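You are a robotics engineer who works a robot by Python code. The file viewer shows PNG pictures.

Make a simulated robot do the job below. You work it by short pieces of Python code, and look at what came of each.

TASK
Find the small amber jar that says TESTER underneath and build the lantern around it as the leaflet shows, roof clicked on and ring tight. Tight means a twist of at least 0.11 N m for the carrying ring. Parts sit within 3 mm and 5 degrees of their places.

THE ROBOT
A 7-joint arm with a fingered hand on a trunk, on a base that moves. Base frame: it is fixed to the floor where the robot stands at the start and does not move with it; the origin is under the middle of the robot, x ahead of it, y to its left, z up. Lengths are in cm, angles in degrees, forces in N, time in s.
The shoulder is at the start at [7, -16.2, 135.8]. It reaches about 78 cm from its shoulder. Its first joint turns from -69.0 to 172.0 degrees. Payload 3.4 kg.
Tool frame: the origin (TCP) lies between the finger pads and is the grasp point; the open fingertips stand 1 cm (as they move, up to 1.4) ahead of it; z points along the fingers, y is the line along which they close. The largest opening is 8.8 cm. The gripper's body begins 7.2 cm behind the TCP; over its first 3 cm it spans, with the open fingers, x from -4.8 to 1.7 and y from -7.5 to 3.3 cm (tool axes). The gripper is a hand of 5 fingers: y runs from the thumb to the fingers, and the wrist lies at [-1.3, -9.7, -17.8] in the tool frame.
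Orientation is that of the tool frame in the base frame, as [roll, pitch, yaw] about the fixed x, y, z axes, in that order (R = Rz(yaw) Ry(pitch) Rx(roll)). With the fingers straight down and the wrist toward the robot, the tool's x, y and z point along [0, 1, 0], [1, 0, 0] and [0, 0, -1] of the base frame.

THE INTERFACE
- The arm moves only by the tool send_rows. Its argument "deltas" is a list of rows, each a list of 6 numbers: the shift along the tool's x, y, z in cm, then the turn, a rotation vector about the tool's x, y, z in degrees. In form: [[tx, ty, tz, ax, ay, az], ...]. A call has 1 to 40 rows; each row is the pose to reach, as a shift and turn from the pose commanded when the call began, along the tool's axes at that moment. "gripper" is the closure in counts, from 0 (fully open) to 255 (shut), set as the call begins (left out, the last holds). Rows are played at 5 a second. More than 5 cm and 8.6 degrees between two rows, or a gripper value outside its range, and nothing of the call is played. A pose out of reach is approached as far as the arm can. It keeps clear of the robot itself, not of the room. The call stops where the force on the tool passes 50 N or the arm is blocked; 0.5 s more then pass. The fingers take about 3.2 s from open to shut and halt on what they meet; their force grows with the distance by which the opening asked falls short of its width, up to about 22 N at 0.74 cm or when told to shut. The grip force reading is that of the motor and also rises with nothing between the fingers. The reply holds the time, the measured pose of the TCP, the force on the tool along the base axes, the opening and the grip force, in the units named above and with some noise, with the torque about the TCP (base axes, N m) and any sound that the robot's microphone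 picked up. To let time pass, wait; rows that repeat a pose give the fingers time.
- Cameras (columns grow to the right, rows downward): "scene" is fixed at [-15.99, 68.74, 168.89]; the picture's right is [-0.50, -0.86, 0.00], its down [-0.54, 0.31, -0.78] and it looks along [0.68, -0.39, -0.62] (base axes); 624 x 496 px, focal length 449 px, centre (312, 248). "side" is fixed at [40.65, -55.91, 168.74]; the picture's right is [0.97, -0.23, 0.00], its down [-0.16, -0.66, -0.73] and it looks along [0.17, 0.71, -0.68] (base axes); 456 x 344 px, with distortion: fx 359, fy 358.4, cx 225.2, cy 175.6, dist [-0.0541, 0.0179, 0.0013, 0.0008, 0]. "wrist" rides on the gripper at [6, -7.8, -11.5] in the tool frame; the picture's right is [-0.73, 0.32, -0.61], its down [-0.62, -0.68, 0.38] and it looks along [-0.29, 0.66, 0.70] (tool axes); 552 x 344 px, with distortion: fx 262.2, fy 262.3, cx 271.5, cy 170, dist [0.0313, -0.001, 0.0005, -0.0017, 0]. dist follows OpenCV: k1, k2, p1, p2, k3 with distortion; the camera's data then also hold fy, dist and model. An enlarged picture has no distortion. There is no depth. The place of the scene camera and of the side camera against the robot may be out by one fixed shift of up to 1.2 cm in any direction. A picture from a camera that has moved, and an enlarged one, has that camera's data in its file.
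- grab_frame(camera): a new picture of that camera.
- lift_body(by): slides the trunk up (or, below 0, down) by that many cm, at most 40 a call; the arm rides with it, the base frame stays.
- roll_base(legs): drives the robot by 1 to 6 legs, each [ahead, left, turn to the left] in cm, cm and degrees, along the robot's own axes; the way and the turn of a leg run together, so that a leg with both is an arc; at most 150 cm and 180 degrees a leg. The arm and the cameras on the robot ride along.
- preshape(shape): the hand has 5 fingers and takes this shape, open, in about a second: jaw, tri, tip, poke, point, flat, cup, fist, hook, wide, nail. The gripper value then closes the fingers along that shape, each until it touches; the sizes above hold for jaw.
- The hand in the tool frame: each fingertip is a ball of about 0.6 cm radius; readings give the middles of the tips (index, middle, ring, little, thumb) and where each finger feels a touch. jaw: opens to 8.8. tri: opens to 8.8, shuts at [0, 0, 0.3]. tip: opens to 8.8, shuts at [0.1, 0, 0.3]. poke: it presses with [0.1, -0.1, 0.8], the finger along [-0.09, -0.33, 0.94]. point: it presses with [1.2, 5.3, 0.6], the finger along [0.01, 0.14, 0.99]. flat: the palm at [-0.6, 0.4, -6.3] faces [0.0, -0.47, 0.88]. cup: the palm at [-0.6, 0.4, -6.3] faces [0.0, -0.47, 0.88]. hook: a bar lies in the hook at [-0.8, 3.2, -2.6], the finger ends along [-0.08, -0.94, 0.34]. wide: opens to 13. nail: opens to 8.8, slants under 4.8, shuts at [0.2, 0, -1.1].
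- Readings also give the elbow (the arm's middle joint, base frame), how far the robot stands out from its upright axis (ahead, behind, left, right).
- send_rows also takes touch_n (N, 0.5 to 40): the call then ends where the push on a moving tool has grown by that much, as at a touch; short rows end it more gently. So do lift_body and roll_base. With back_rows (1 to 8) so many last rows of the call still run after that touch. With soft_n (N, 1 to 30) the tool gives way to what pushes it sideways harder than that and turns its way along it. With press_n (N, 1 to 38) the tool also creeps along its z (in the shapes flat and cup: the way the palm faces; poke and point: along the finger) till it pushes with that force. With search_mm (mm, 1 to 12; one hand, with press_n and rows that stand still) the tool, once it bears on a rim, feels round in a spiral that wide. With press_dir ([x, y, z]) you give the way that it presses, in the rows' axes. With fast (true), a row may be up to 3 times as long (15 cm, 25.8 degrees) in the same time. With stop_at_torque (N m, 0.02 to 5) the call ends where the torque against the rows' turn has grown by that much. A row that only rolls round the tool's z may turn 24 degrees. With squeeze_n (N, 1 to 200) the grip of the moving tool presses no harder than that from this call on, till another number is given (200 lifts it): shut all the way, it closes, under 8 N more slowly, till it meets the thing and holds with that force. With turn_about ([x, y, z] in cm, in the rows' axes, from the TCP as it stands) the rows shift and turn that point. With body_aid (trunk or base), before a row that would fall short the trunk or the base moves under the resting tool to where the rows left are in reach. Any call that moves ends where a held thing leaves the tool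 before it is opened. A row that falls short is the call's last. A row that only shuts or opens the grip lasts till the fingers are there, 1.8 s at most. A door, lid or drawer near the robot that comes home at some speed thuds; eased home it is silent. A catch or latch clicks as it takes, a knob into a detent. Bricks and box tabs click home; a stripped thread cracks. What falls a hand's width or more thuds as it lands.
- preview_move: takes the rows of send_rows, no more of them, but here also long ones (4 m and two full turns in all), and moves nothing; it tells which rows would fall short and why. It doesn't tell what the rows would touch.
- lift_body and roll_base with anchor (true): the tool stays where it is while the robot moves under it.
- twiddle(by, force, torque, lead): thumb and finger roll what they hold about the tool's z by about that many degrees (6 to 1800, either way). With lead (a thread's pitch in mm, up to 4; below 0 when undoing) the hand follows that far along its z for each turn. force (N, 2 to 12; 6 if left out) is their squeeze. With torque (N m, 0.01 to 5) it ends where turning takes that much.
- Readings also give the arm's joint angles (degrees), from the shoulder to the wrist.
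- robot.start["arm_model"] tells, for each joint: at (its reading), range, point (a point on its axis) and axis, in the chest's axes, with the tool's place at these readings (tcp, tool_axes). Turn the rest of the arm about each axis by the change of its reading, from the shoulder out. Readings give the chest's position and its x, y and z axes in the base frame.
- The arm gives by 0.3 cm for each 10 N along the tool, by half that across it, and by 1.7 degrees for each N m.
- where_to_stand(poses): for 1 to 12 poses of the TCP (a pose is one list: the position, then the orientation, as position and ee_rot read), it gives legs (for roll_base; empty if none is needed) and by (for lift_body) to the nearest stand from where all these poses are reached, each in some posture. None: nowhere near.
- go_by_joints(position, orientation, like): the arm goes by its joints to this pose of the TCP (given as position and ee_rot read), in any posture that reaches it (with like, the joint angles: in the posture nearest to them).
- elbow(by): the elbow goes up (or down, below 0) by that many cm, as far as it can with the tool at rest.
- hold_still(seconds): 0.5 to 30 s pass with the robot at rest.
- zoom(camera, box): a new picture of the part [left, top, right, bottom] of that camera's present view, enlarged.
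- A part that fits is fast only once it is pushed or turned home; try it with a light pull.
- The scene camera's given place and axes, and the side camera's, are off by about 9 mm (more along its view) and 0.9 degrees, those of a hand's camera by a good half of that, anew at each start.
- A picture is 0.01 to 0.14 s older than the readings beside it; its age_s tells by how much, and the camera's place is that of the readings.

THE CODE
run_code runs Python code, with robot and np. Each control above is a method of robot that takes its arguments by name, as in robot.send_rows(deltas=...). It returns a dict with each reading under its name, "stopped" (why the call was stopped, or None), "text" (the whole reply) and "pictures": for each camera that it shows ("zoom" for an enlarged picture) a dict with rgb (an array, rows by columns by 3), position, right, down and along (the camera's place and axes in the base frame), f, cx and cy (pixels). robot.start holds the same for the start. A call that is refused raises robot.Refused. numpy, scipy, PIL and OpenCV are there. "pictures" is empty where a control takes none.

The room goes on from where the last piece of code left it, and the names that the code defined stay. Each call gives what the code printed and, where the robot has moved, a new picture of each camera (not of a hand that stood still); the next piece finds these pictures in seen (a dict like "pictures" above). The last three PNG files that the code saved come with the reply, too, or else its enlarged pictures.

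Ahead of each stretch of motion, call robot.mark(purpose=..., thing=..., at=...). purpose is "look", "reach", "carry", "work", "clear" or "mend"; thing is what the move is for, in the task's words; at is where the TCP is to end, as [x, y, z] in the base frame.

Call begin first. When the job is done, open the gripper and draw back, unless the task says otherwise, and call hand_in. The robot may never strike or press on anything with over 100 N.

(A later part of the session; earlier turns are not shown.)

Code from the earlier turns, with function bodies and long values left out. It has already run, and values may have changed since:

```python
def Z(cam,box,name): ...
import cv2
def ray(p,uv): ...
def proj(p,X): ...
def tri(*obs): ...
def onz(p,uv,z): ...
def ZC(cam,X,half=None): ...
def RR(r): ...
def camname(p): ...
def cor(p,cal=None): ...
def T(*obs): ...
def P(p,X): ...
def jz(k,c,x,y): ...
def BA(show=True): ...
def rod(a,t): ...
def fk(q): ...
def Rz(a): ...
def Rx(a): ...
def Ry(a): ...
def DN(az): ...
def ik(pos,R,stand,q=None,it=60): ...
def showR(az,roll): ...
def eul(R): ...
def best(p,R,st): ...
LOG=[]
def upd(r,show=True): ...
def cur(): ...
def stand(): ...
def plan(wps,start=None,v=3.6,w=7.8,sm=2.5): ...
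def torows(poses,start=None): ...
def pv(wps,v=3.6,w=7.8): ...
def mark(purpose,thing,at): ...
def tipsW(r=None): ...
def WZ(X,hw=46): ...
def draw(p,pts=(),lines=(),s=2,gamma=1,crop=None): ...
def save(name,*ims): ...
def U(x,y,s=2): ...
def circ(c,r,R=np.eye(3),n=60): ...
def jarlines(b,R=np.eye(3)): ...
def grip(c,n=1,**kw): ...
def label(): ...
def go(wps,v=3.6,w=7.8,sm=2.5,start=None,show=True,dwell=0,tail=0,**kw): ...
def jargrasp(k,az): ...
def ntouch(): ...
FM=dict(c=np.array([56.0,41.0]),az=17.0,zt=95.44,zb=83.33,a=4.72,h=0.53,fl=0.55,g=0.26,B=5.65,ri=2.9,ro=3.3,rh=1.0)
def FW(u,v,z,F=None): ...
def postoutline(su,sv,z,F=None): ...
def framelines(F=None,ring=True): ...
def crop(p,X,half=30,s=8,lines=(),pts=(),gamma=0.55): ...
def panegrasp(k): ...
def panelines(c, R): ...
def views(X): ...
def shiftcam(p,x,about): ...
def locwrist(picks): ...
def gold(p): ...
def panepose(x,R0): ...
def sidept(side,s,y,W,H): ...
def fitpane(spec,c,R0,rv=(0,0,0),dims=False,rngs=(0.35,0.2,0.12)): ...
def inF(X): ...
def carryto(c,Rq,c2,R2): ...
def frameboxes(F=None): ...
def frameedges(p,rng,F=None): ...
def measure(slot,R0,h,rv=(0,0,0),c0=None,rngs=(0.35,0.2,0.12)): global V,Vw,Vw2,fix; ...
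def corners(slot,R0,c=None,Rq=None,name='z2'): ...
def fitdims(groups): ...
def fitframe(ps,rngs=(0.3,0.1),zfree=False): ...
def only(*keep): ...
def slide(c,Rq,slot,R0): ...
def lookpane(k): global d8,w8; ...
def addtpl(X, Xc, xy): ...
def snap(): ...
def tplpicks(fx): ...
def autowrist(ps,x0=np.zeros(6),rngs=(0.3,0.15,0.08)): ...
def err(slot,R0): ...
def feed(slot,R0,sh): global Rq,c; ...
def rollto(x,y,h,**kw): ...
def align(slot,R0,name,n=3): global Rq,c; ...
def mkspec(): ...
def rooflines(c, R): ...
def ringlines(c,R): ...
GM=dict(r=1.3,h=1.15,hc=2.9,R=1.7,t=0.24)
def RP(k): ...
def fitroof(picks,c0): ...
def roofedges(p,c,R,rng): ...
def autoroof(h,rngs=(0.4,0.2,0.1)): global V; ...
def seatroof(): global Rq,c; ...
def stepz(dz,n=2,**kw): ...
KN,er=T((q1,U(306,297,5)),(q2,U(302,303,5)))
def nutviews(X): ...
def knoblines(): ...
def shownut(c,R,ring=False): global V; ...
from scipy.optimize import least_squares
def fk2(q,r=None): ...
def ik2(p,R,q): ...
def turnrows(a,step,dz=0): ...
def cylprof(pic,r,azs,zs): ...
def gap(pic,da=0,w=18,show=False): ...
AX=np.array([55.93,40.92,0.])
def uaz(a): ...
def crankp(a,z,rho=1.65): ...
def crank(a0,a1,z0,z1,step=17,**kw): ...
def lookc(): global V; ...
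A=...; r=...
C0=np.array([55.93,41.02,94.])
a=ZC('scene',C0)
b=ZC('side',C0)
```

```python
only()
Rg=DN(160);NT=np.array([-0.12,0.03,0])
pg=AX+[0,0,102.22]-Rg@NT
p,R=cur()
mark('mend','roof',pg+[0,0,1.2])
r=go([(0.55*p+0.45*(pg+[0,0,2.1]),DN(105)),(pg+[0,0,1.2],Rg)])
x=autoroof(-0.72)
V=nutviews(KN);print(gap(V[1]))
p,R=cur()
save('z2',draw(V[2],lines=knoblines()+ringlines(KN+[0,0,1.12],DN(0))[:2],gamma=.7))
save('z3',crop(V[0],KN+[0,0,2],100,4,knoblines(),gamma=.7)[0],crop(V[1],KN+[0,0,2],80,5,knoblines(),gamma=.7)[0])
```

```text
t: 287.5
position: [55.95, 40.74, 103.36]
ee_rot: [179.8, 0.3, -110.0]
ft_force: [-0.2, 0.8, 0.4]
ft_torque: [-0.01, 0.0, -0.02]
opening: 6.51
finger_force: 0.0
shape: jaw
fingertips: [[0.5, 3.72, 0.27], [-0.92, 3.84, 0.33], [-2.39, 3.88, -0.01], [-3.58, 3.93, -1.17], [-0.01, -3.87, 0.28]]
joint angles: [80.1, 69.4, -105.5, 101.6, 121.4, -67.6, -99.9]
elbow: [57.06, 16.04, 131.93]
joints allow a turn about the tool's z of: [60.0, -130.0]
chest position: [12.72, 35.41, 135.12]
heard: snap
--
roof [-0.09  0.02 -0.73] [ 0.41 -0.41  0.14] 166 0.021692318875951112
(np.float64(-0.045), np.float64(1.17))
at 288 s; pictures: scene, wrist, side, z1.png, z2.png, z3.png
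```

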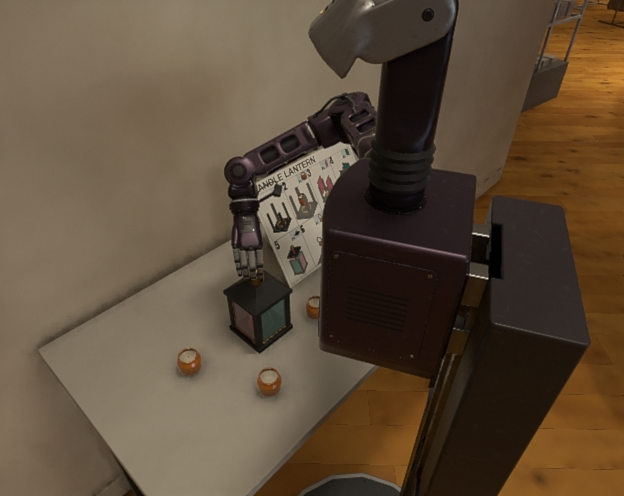

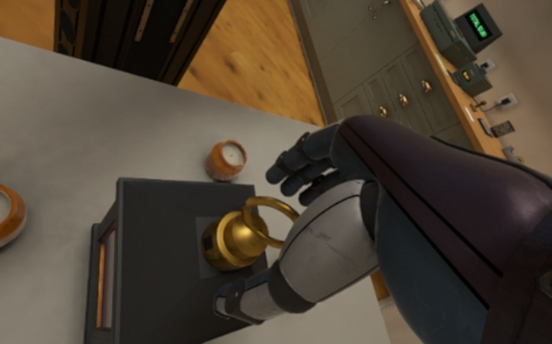

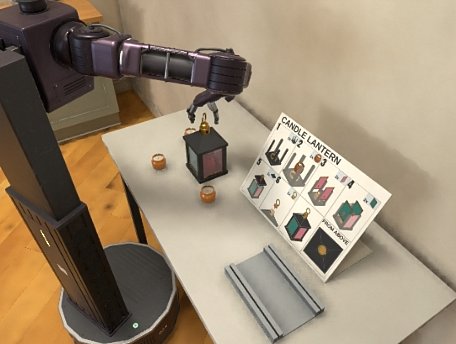

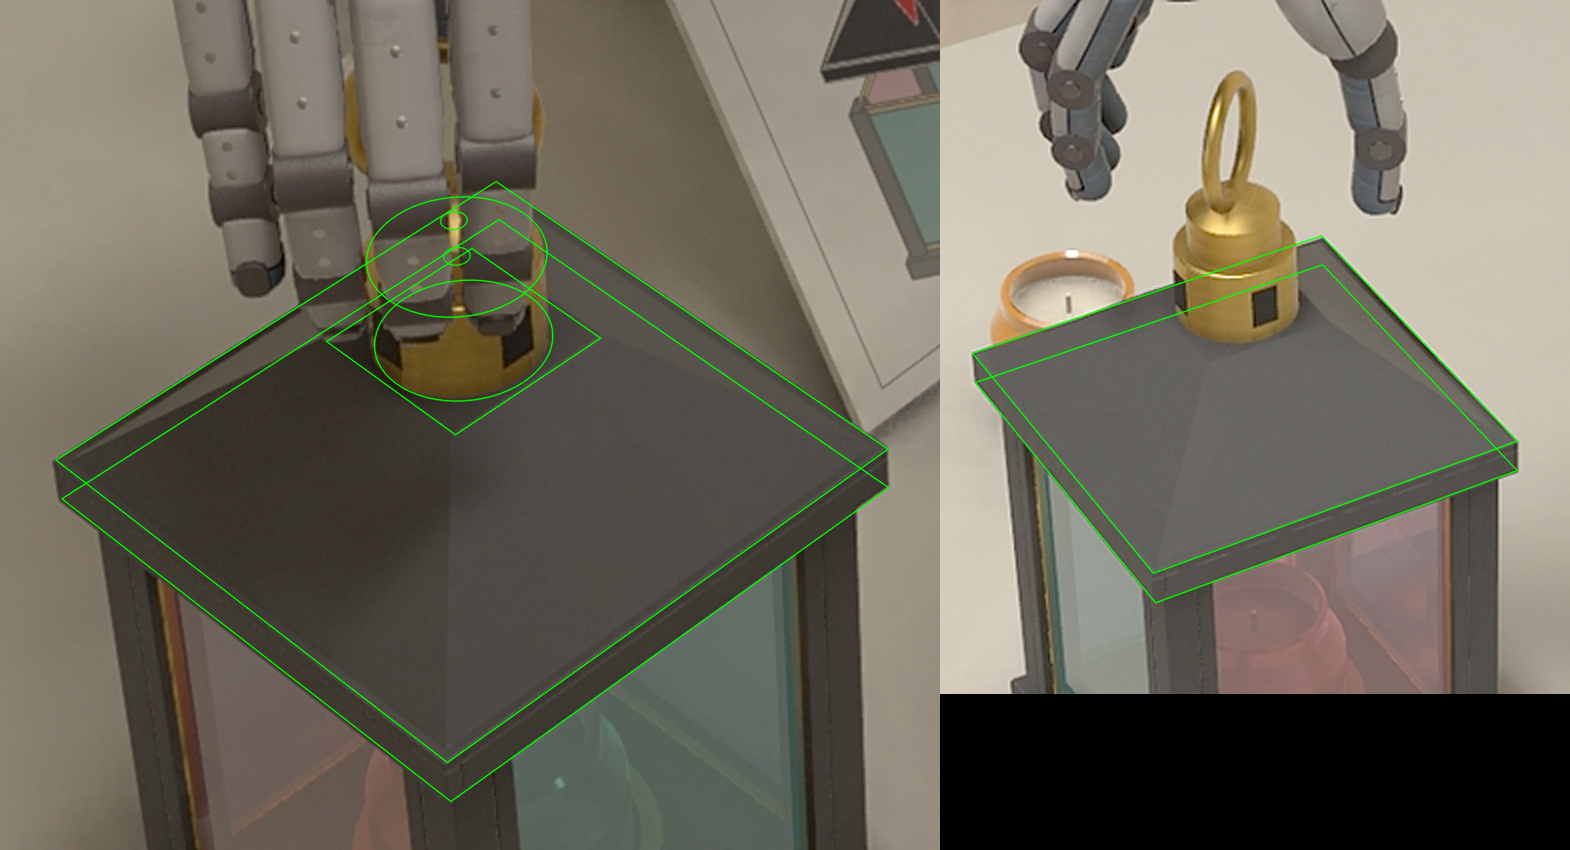

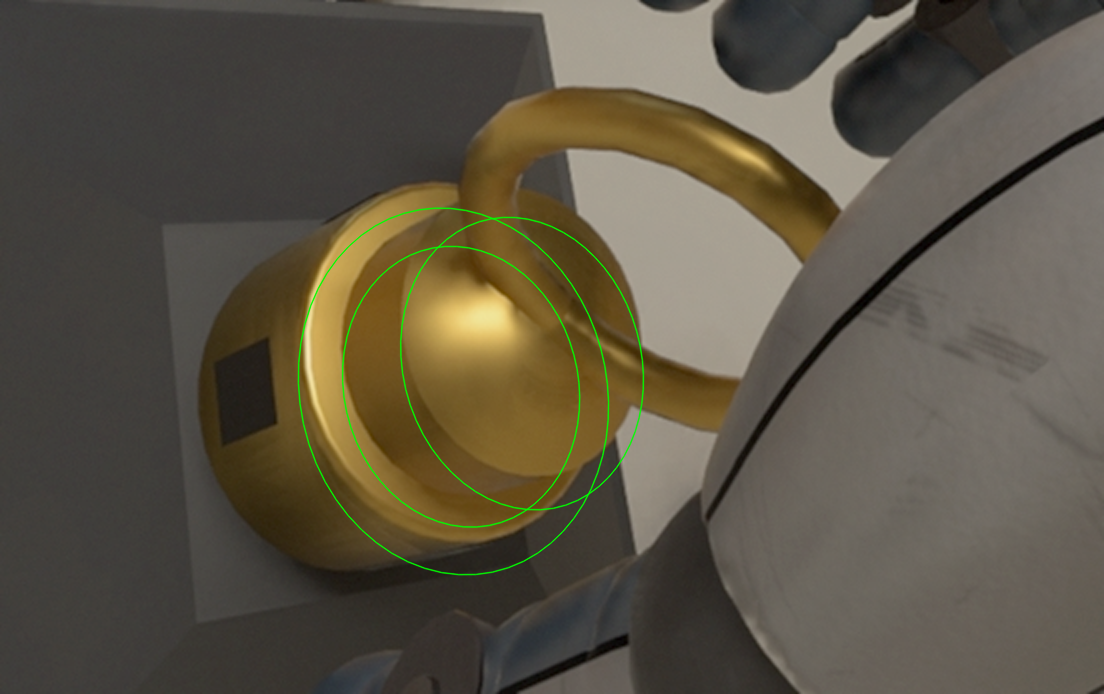

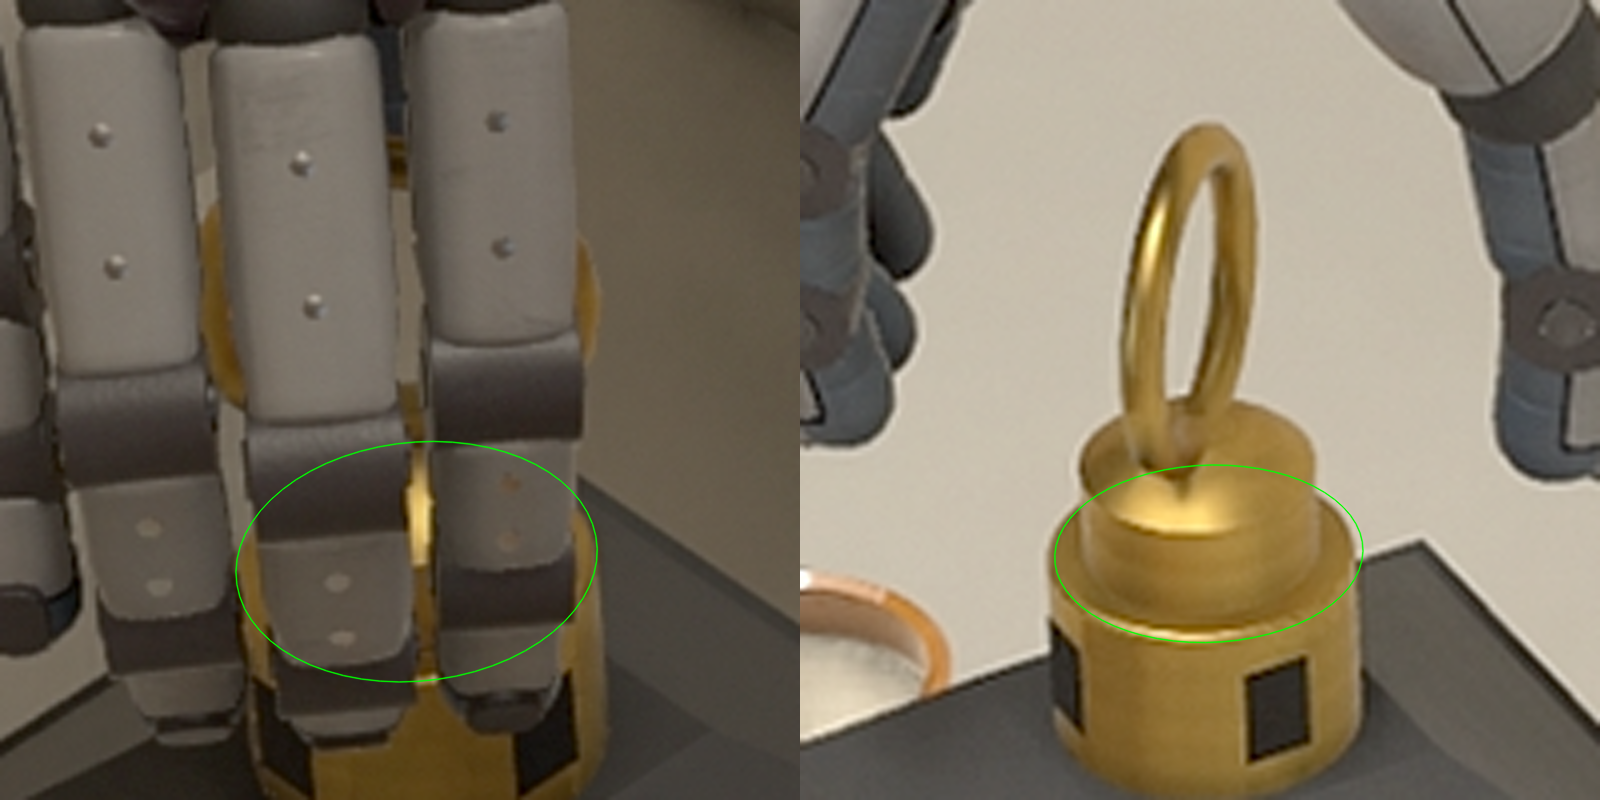

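```python
only()
C1=np.array([*FM['c'],88.])
ps=[ZC('scene',C1),ZC('side',C1)]
F2=fitframe(ps)
x=autoroof(-0.72)
# ring foot top circle in wrist picture
pts=np.array([(404,300),(409,365),(440,425),(490,465),(540,477),(585,466),(625,425),(638,340),(615,265),(580,217)])/2-0.25
p,R=cur()
for z in (102.1,102.2):
    X=np.array([onz(cor(V[2]),uv,z) for uv in pts])
    s=least_squares(lambda c:np.hypot(X[:,0]-c[0],X[:,1]-c[1])-c[2],[56,41,1.3]);print(z,s.x,np.abs(s.fun).max(),R.T@(np.r_[s.x[:2],z]-p))
save('z2',draw(ps[0],gamma=.6));save('z3',draw(ps[1],s=3,gamma=.7))
```

```text
frame moved [ 0.    0.   -0.02 -0.  ] n 93 med 0.004667034424247192
roof [-0.08  0.02 -0.73] [ 0.39 -0.4   0.13] 167 0.022925893083388816
102.1 [55.35 38.09  2.5 ] 0.2591713029653877 [ 2.7  -0.35  1.24]
102.2 [55.39 38.05  2.48] 0.25718115094798266 [ 2.73 -0.4   1.14]
at 288 s; pictures: z1.png, z2.png, z3.png
```

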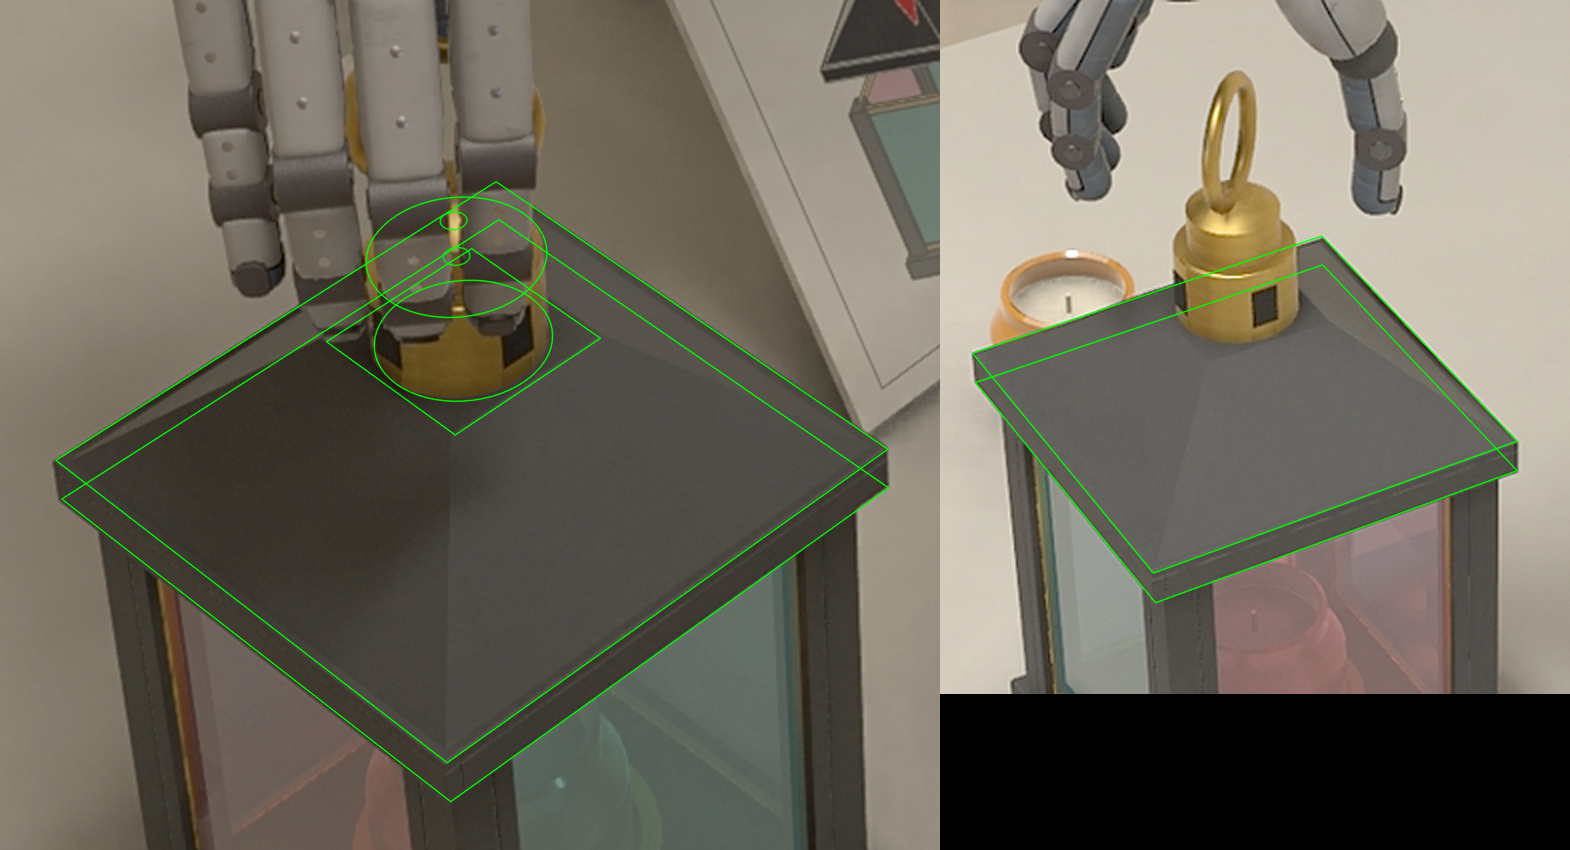

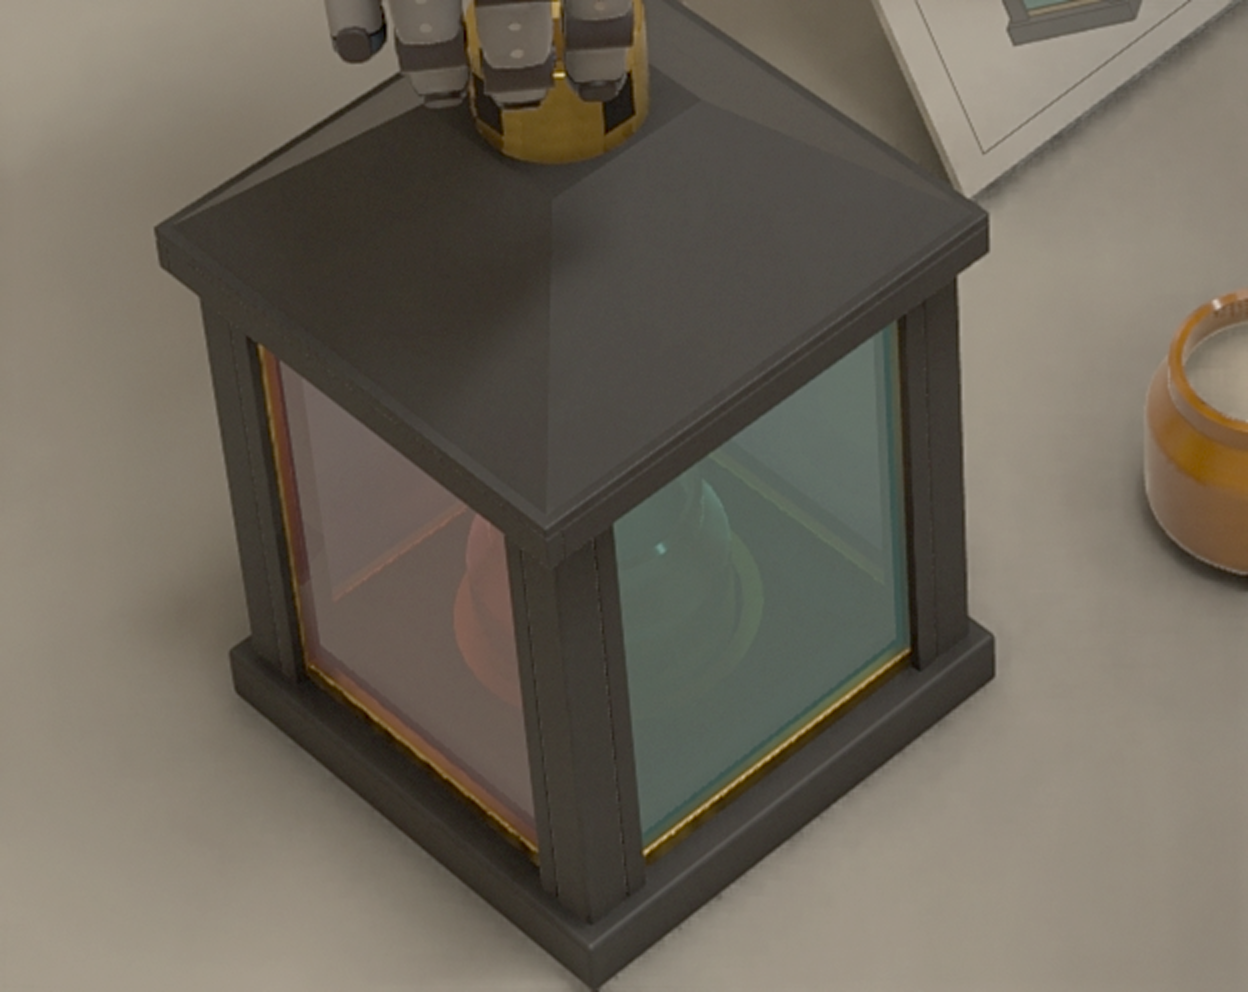

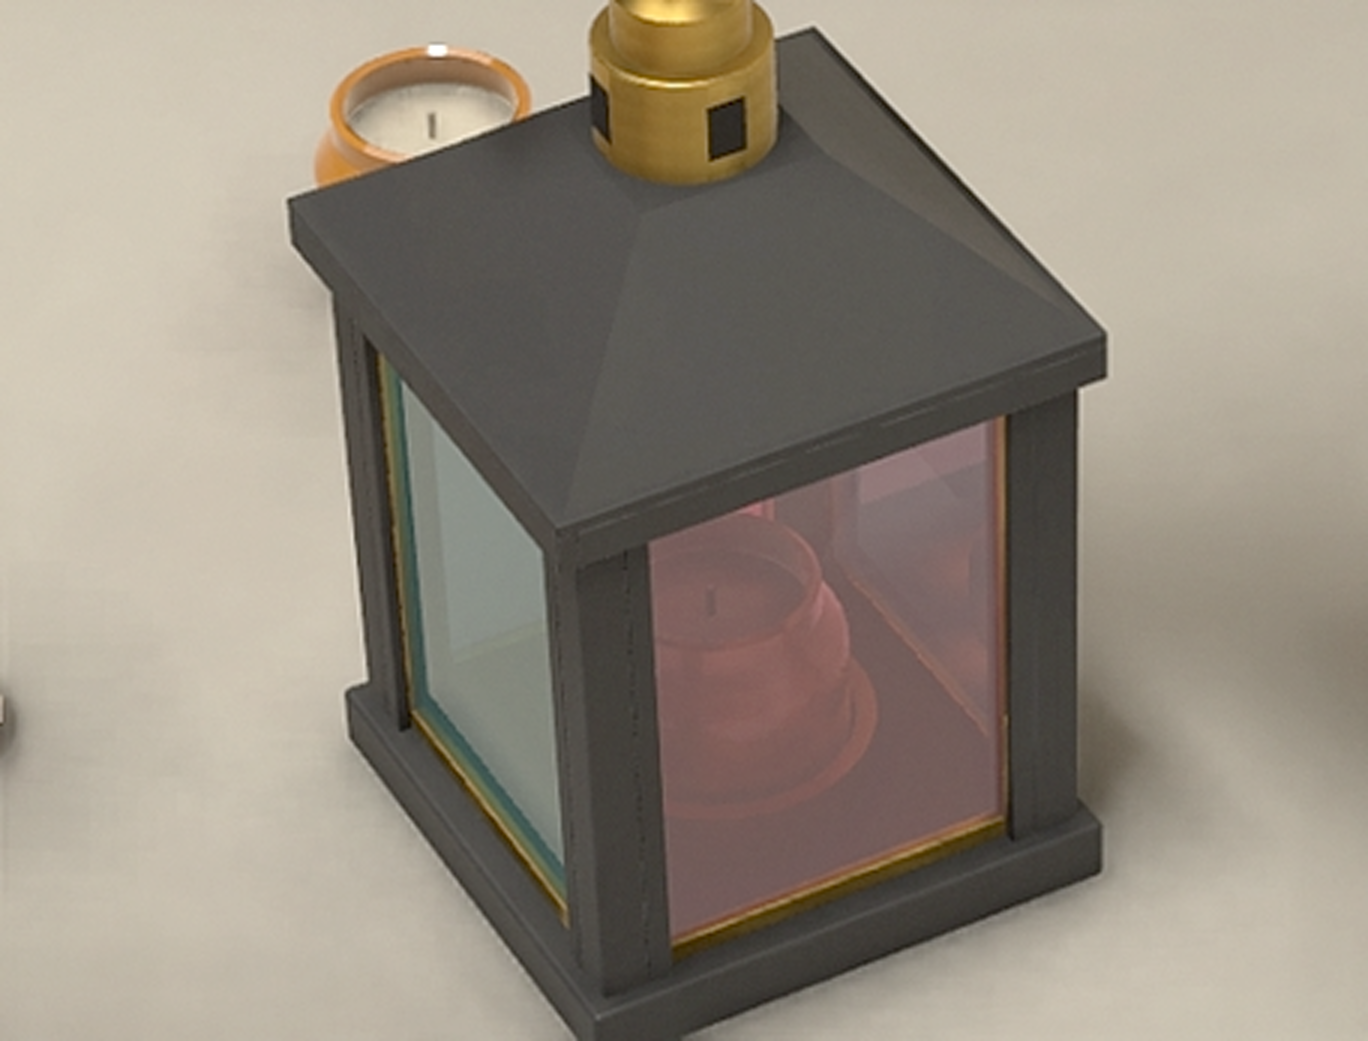

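```python
only()
V=nutviews(KN)
for pic,n in ((V[2],'raw'),(cor(V[2]),'cor')):
  for z in (102.1,102.2):
    X=np.array([onz(pic,uv,z) for uv in pts])
    s=least_squares(lambda c:np.hypot(X[:,0]-c[0],X[:,1]-c[1])-c[2],[56,41,1.3]);print(n,z,s.x,np.abs(s.fun).max(),R.T@(np.r_[s.x[:2],z]-p))
im=draw(V[2],lines=knoblines(),gamma=.7)
for uv in pts: cv2.drawMarker(im,tuple(int(a) for a in (uv+.25)*2),(255,0,0),cv2.MARKER_CROSS,9,1)
save('z2',im)
```

```text
raw 102.1 [56.3  40.42  1.27] 0.025515685325344428 [ 0.19 -0.44  1.26]
raw 102.2 [56.34 40.36  1.26] 0.025314766998617344 [ 0.23 -0.5   1.16]
cor 102.1 [55.66 40.98  1.29] 0.03014523596154639 [-0.12  0.35  1.26]
cor 102.2 [55.69 40.92  1.28] 0.02991375434377952 [-0.07  0.3   1.16]
at 288 s; pictures: z2.png
```

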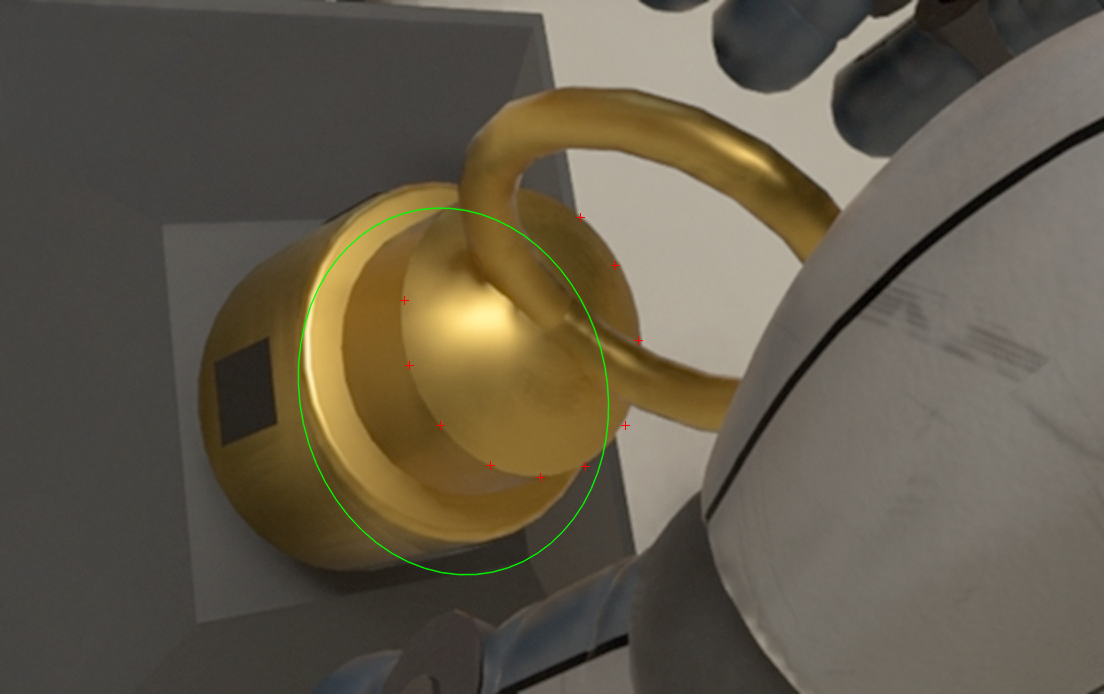

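```python
only()
p,R=cur();d=np.array([0,0.24,1.14])
mark('mend','roof',p+R@d)
r=upd(robot.send_rows(deltas=[[0,.12,.25,0,0,0],[0,.22,.65,0,0,0],[0,.24,1.0,0,0,0],[0,.24,1.14,0,0,0]],gripper=135),False)
r=grip(255,1,squeeze_n=7.5)
if r['finger_force']<5: r=grip(255,3)
V=nutviews(KN);print(gap(V[1]))
save('z2',draw(V[2],lines=knoblines(),gamma=.7))
save('z1',crop(V[0],KN+[0,0,2],100,4,gamma=.7)[0],crop(V[1],KN+[0,0,2],80,5,gamma=.7)[0])
```

```text
t: 290.9
position: [55.43, 40.69, 102.24]
ee_rot: [179.8, 0.2, -110.1]
ft_force: [-2.2, -0.2, -0.4]
mean force: [-0.38, -0.08, 0.24]
ft_torque: [-0.01, -0.01, -0.02]
opening: 1.69
finger_force: 5.0
shape: jaw
fingertips: [[0.45, 1.12, 0.28], [-0.9, 1.24, 0.24], [-2.32, 0.7, 0.0], [-3.58, 0.78, -0.97], [0.13, -2.02, 0.29]]
touch: [[0.33, 0.81, 0.39], [-0.83, 0.87, 0.27], -, -, [-0.08, -1.59, 0.15]]
joint angles: [78.4, 68.9, -105.8, 101.3, 120.8, -65.8, -100.4]
elbow: [57.24, 16.18, 131.53]
joints allow a turn about the tool's z of: [60.0, -140.0]
chest position: [12.68, 35.41, 135.11]
--
(np.float64(0.09), np.float64(1.17))
at 291 s; pictures: scene, wrist, side, z2.png, z1.png
```

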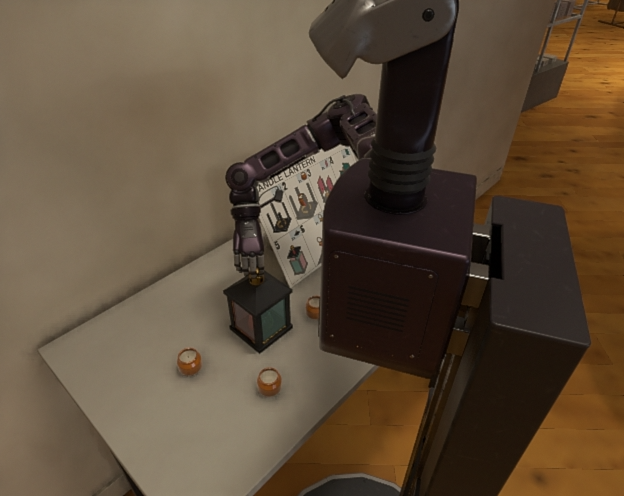

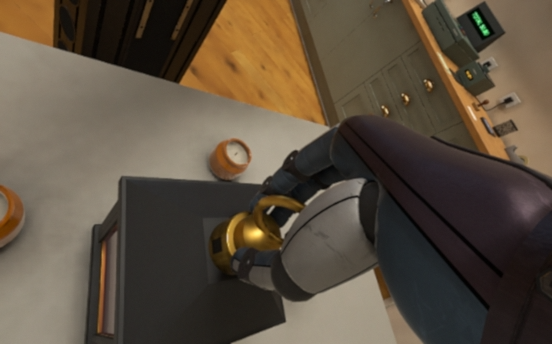

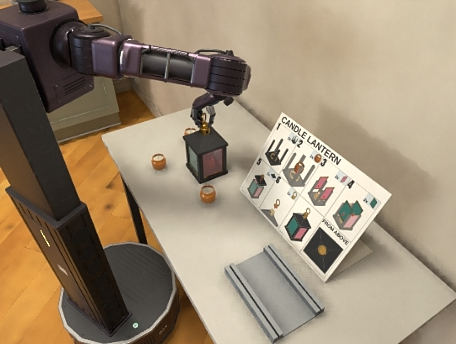

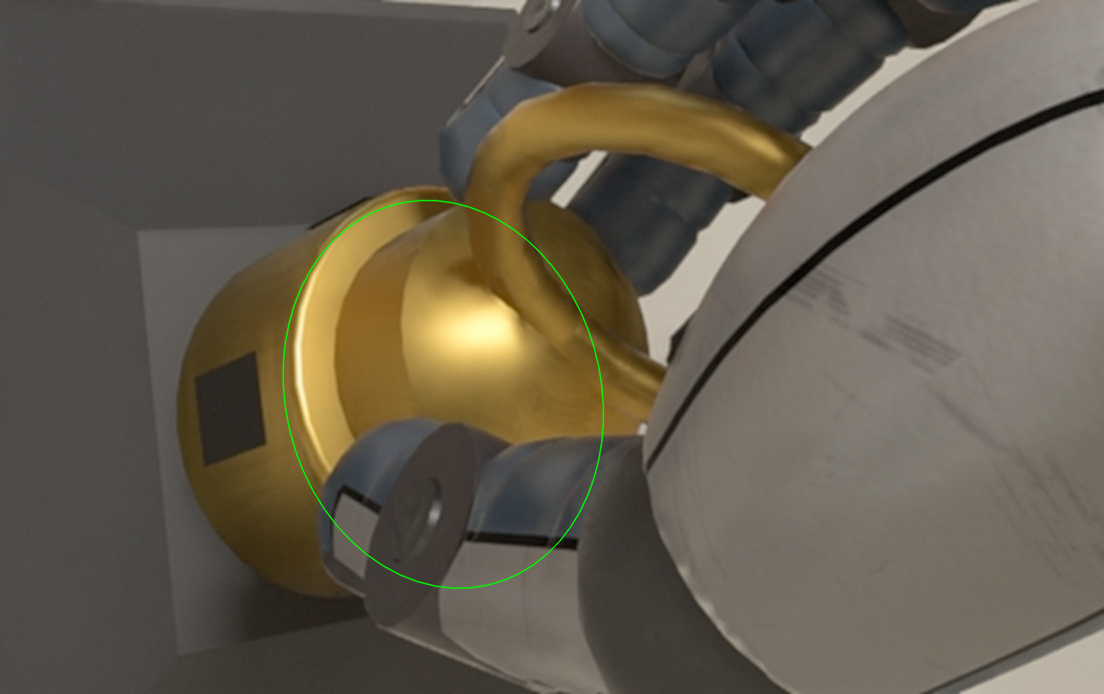

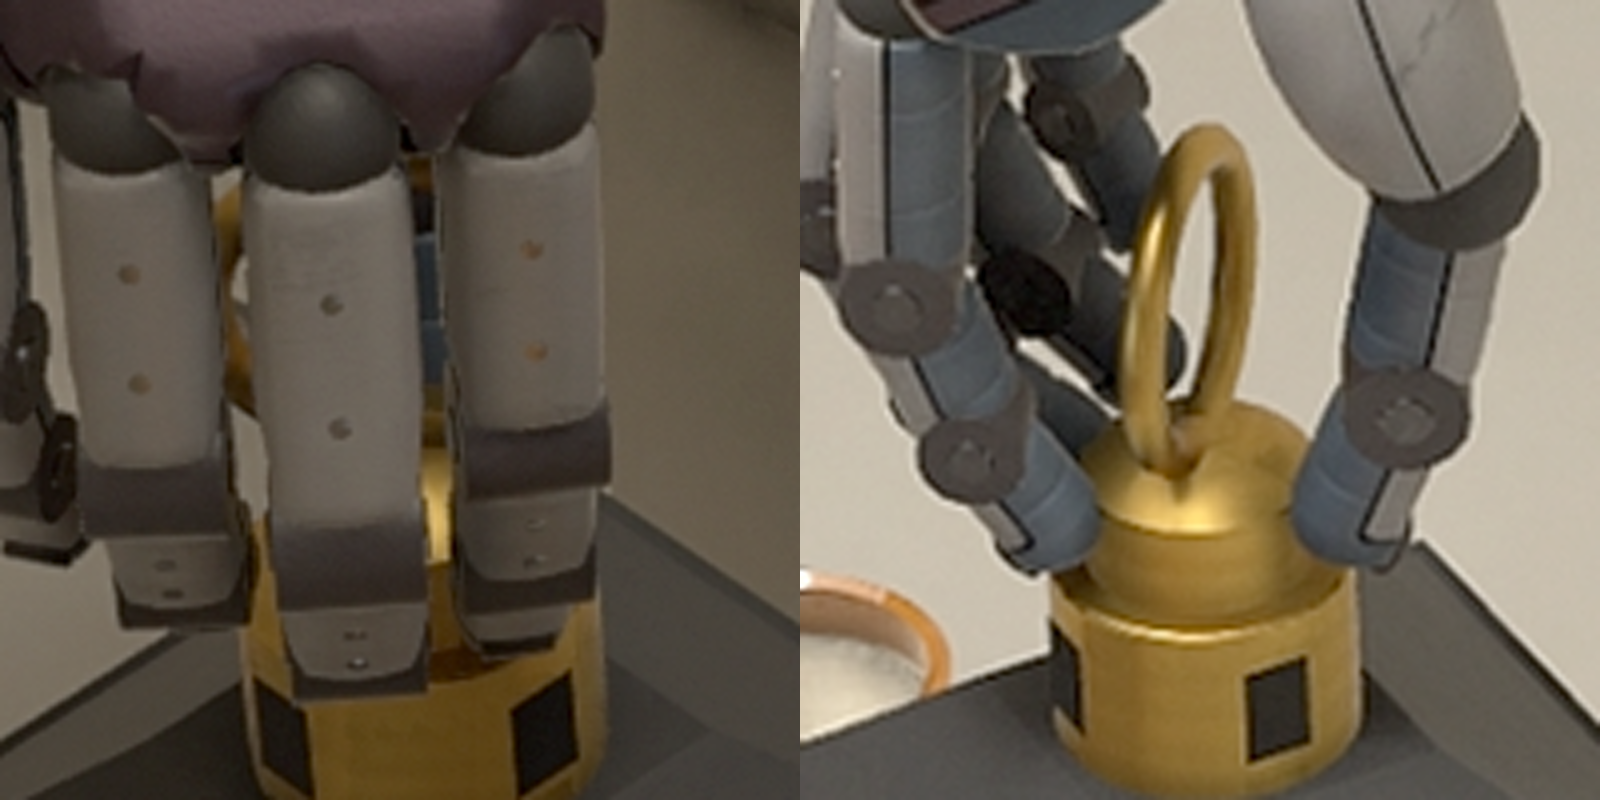

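```python
only()
p,R=cur();mark('mend','roof',p-[0,0,.3])
r=upd(robot.send_rows(deltas=[[0]*6]*8,gripper=255,squeeze_n=16,press_n=19))
x=autoroof(-0.72)
V=nutviews(KN);print(gap(V[1]))
save('z2',crop(V[0],KN+[0,0,2],100,4,gamma=.7)[0],crop(V[1],KN+[0,0,2],80,5,gamma=.7)[0])
```

```text
t: 292.6
position: [55.42, 40.77, 101.87]
ee_rot: [179.5, 0.4, -110.2]
ft_force: [-0.6, -1.5, 16.8]
mean force: [-0.21, -1.3, 15.53]
ft_torque: [0.01, 0.07, 0.01]
opening: 1.43
finger_force: 15.9
shape: jaw
fingertips: [[0.58, 0.85, 0.41], [-0.92, 1.02, 0.32], [-2.31, 0.48, -0.07], [-3.54, 0.54, -0.91], [0.21, -1.94, 0.29]]
touch: [[0.44, 0.8, 0.65], [-0.67, 0.87, 0.35], -, -, [0.07, -1.58, 0.42]]
joint angles: [77.5, 68.5, -105.4, 100.5, 121.1, -65.4, -101.1]
elbow: [57.18, 16.79, 131.22]
joints allow a turn about the tool's z of: [60.0, -140.0]
chest position: [12.33, 35.17, 135.06]
--
roof [-0.08  0.04 -0.73] [ 0.46 -0.43  0.21] 164 0.01988426905806661
(np.float64(0.09), np.float64(1.17))
at 293 s; pictures: scene, wrist, side, z1.png, z2.png
```

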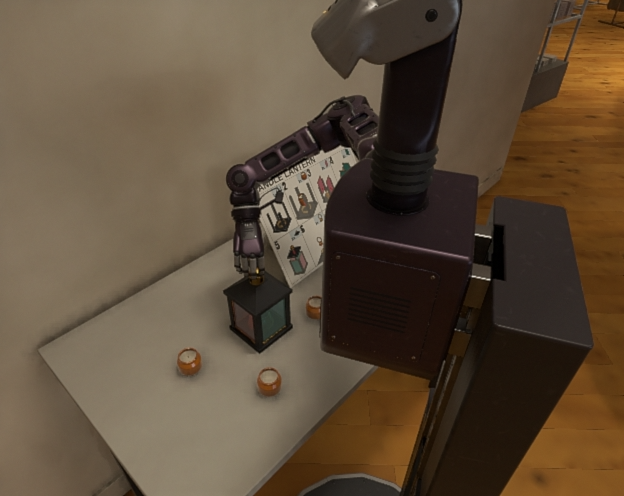

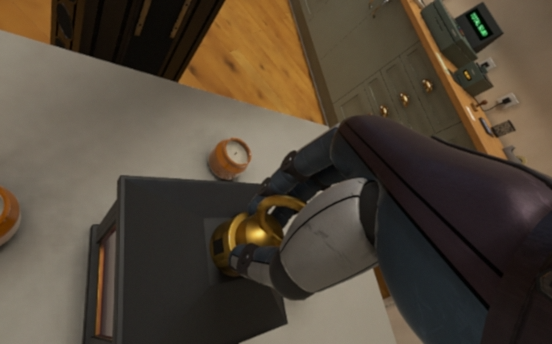

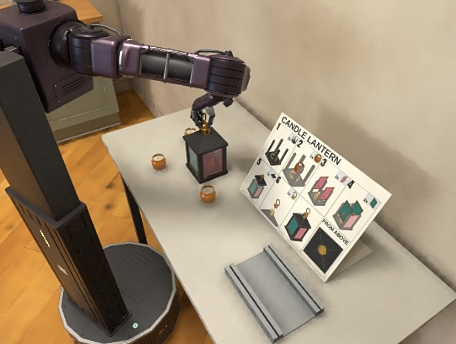

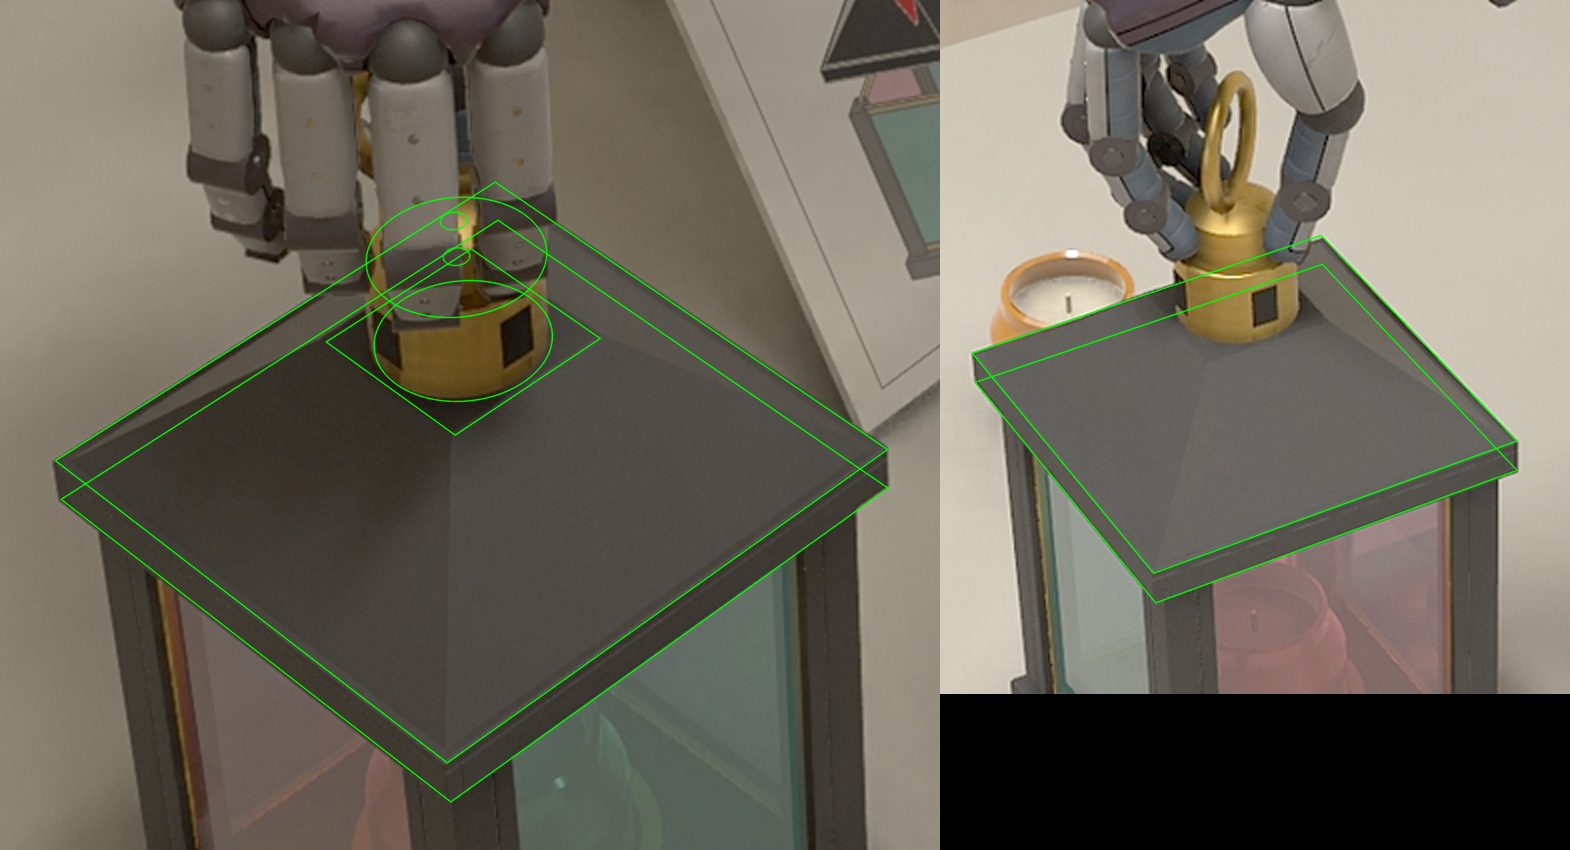

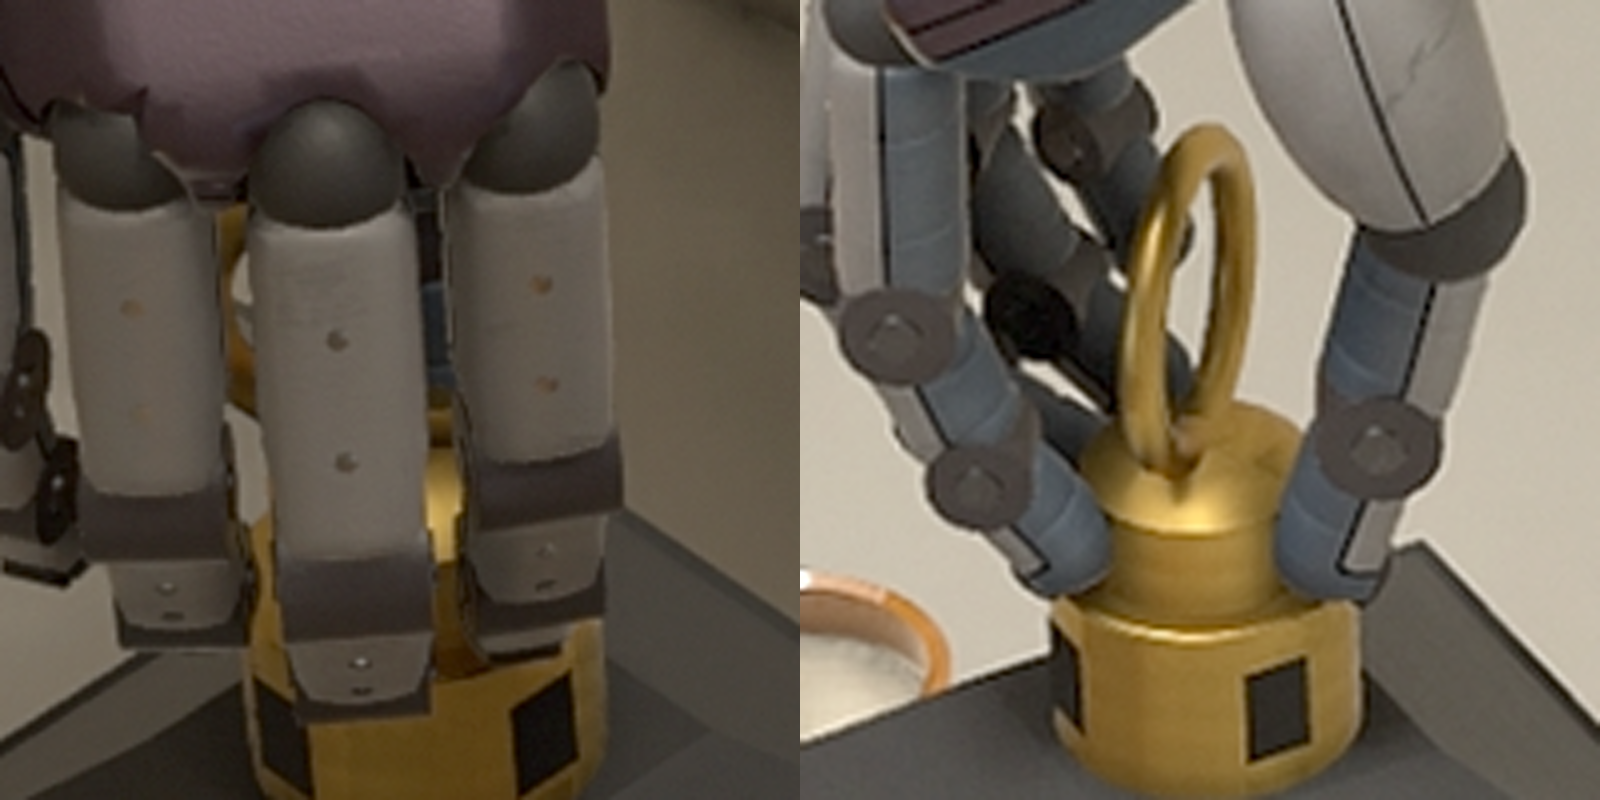

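```python
only()
p,R=cur();mark('work','roof',p+[0,0,.5])
f0=16.8
r=stepz(0.8,3);f1=r['ft_force'][2];k=(f0-f1)/0.8;print('N/cm',k)
if 'pop' not in r['text'] and f1>-4.5:
    r=stepz(float(np.clip((f1+5.5)/max(k,15),0.08,0.5)),3)
print(r['text'])
x=autoroof(-0.72)
V=nutviews(KN);print(gap(V[1]))
save('z2',crop(V[0],KN+[0,0,2],100,4,gamma=.7)[0],crop(V[1],KN+[0,0,2],80,5,gamma=.7)[0])
```

```text
0.8 [55.29, 40.59, 101.98] [0.3, -1.9, 1.6] [-0.42, -0.88, 2.1] None None
N/cm 19.0
0.37 [55.39, 40.74, 102.12] [-1.4, -1.8, -0.1] [-1.17, -1.57, -0.13] None None
t: 295.3
position: [55.39, 40.74, 102.12]
ee_rot: [179.7, 0.1, -110.1]
ft_force: [-1.4, -1.8, -0.1]
mean force: [-1.17, -1.57, -0.13]
ft_torque: [0.04, 0.08, -0.01]
opening: 1.38
finger_force: 16.4
shape: jaw
fingertips: [[0.67, 0.98, 0.41], [-0.97, 1.15, 0.38], [-2.31, 0.48, -0.07], [-3.54, 0.54, -0.91], [0.19, -1.84, 0.3]]
touch: [[0.38, 0.7, 0.37], [-0.8, 0.78, 0.26], -, -, [0.14, -1.56, 0.24]]
joint angles: [77.7, 68.8, -105.2, 101.2, 120.7, -65.9, -100.4]
elbow: [56.92, 16.57, 131.55]
joints allow a turn about the tool's z of: [60.0, -140.0]
trunk travel left (down, up): [-83.7, 10.3]
robot x, y, heading: [12.06, 35.33, 41.8]
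stands out: [46.1, 26.1, 26.1, 51.0]
chest position: [12.8, 35.4, 135.13]
chest axes: [[0.7437, 0.6685, -0.0002], [-0.6685, 0.7437, 0.0026], [0.0019, -0.0018, 1.0]]
roof [-0.08  0.03 -0.73] [ 0.4  -0.42  0.17] 168 0.022279810522026003
(np.float64(0.09), np.float64(1.175))
at 295 s; pictures: scene, wrist, side, z1.png, z2.png
```

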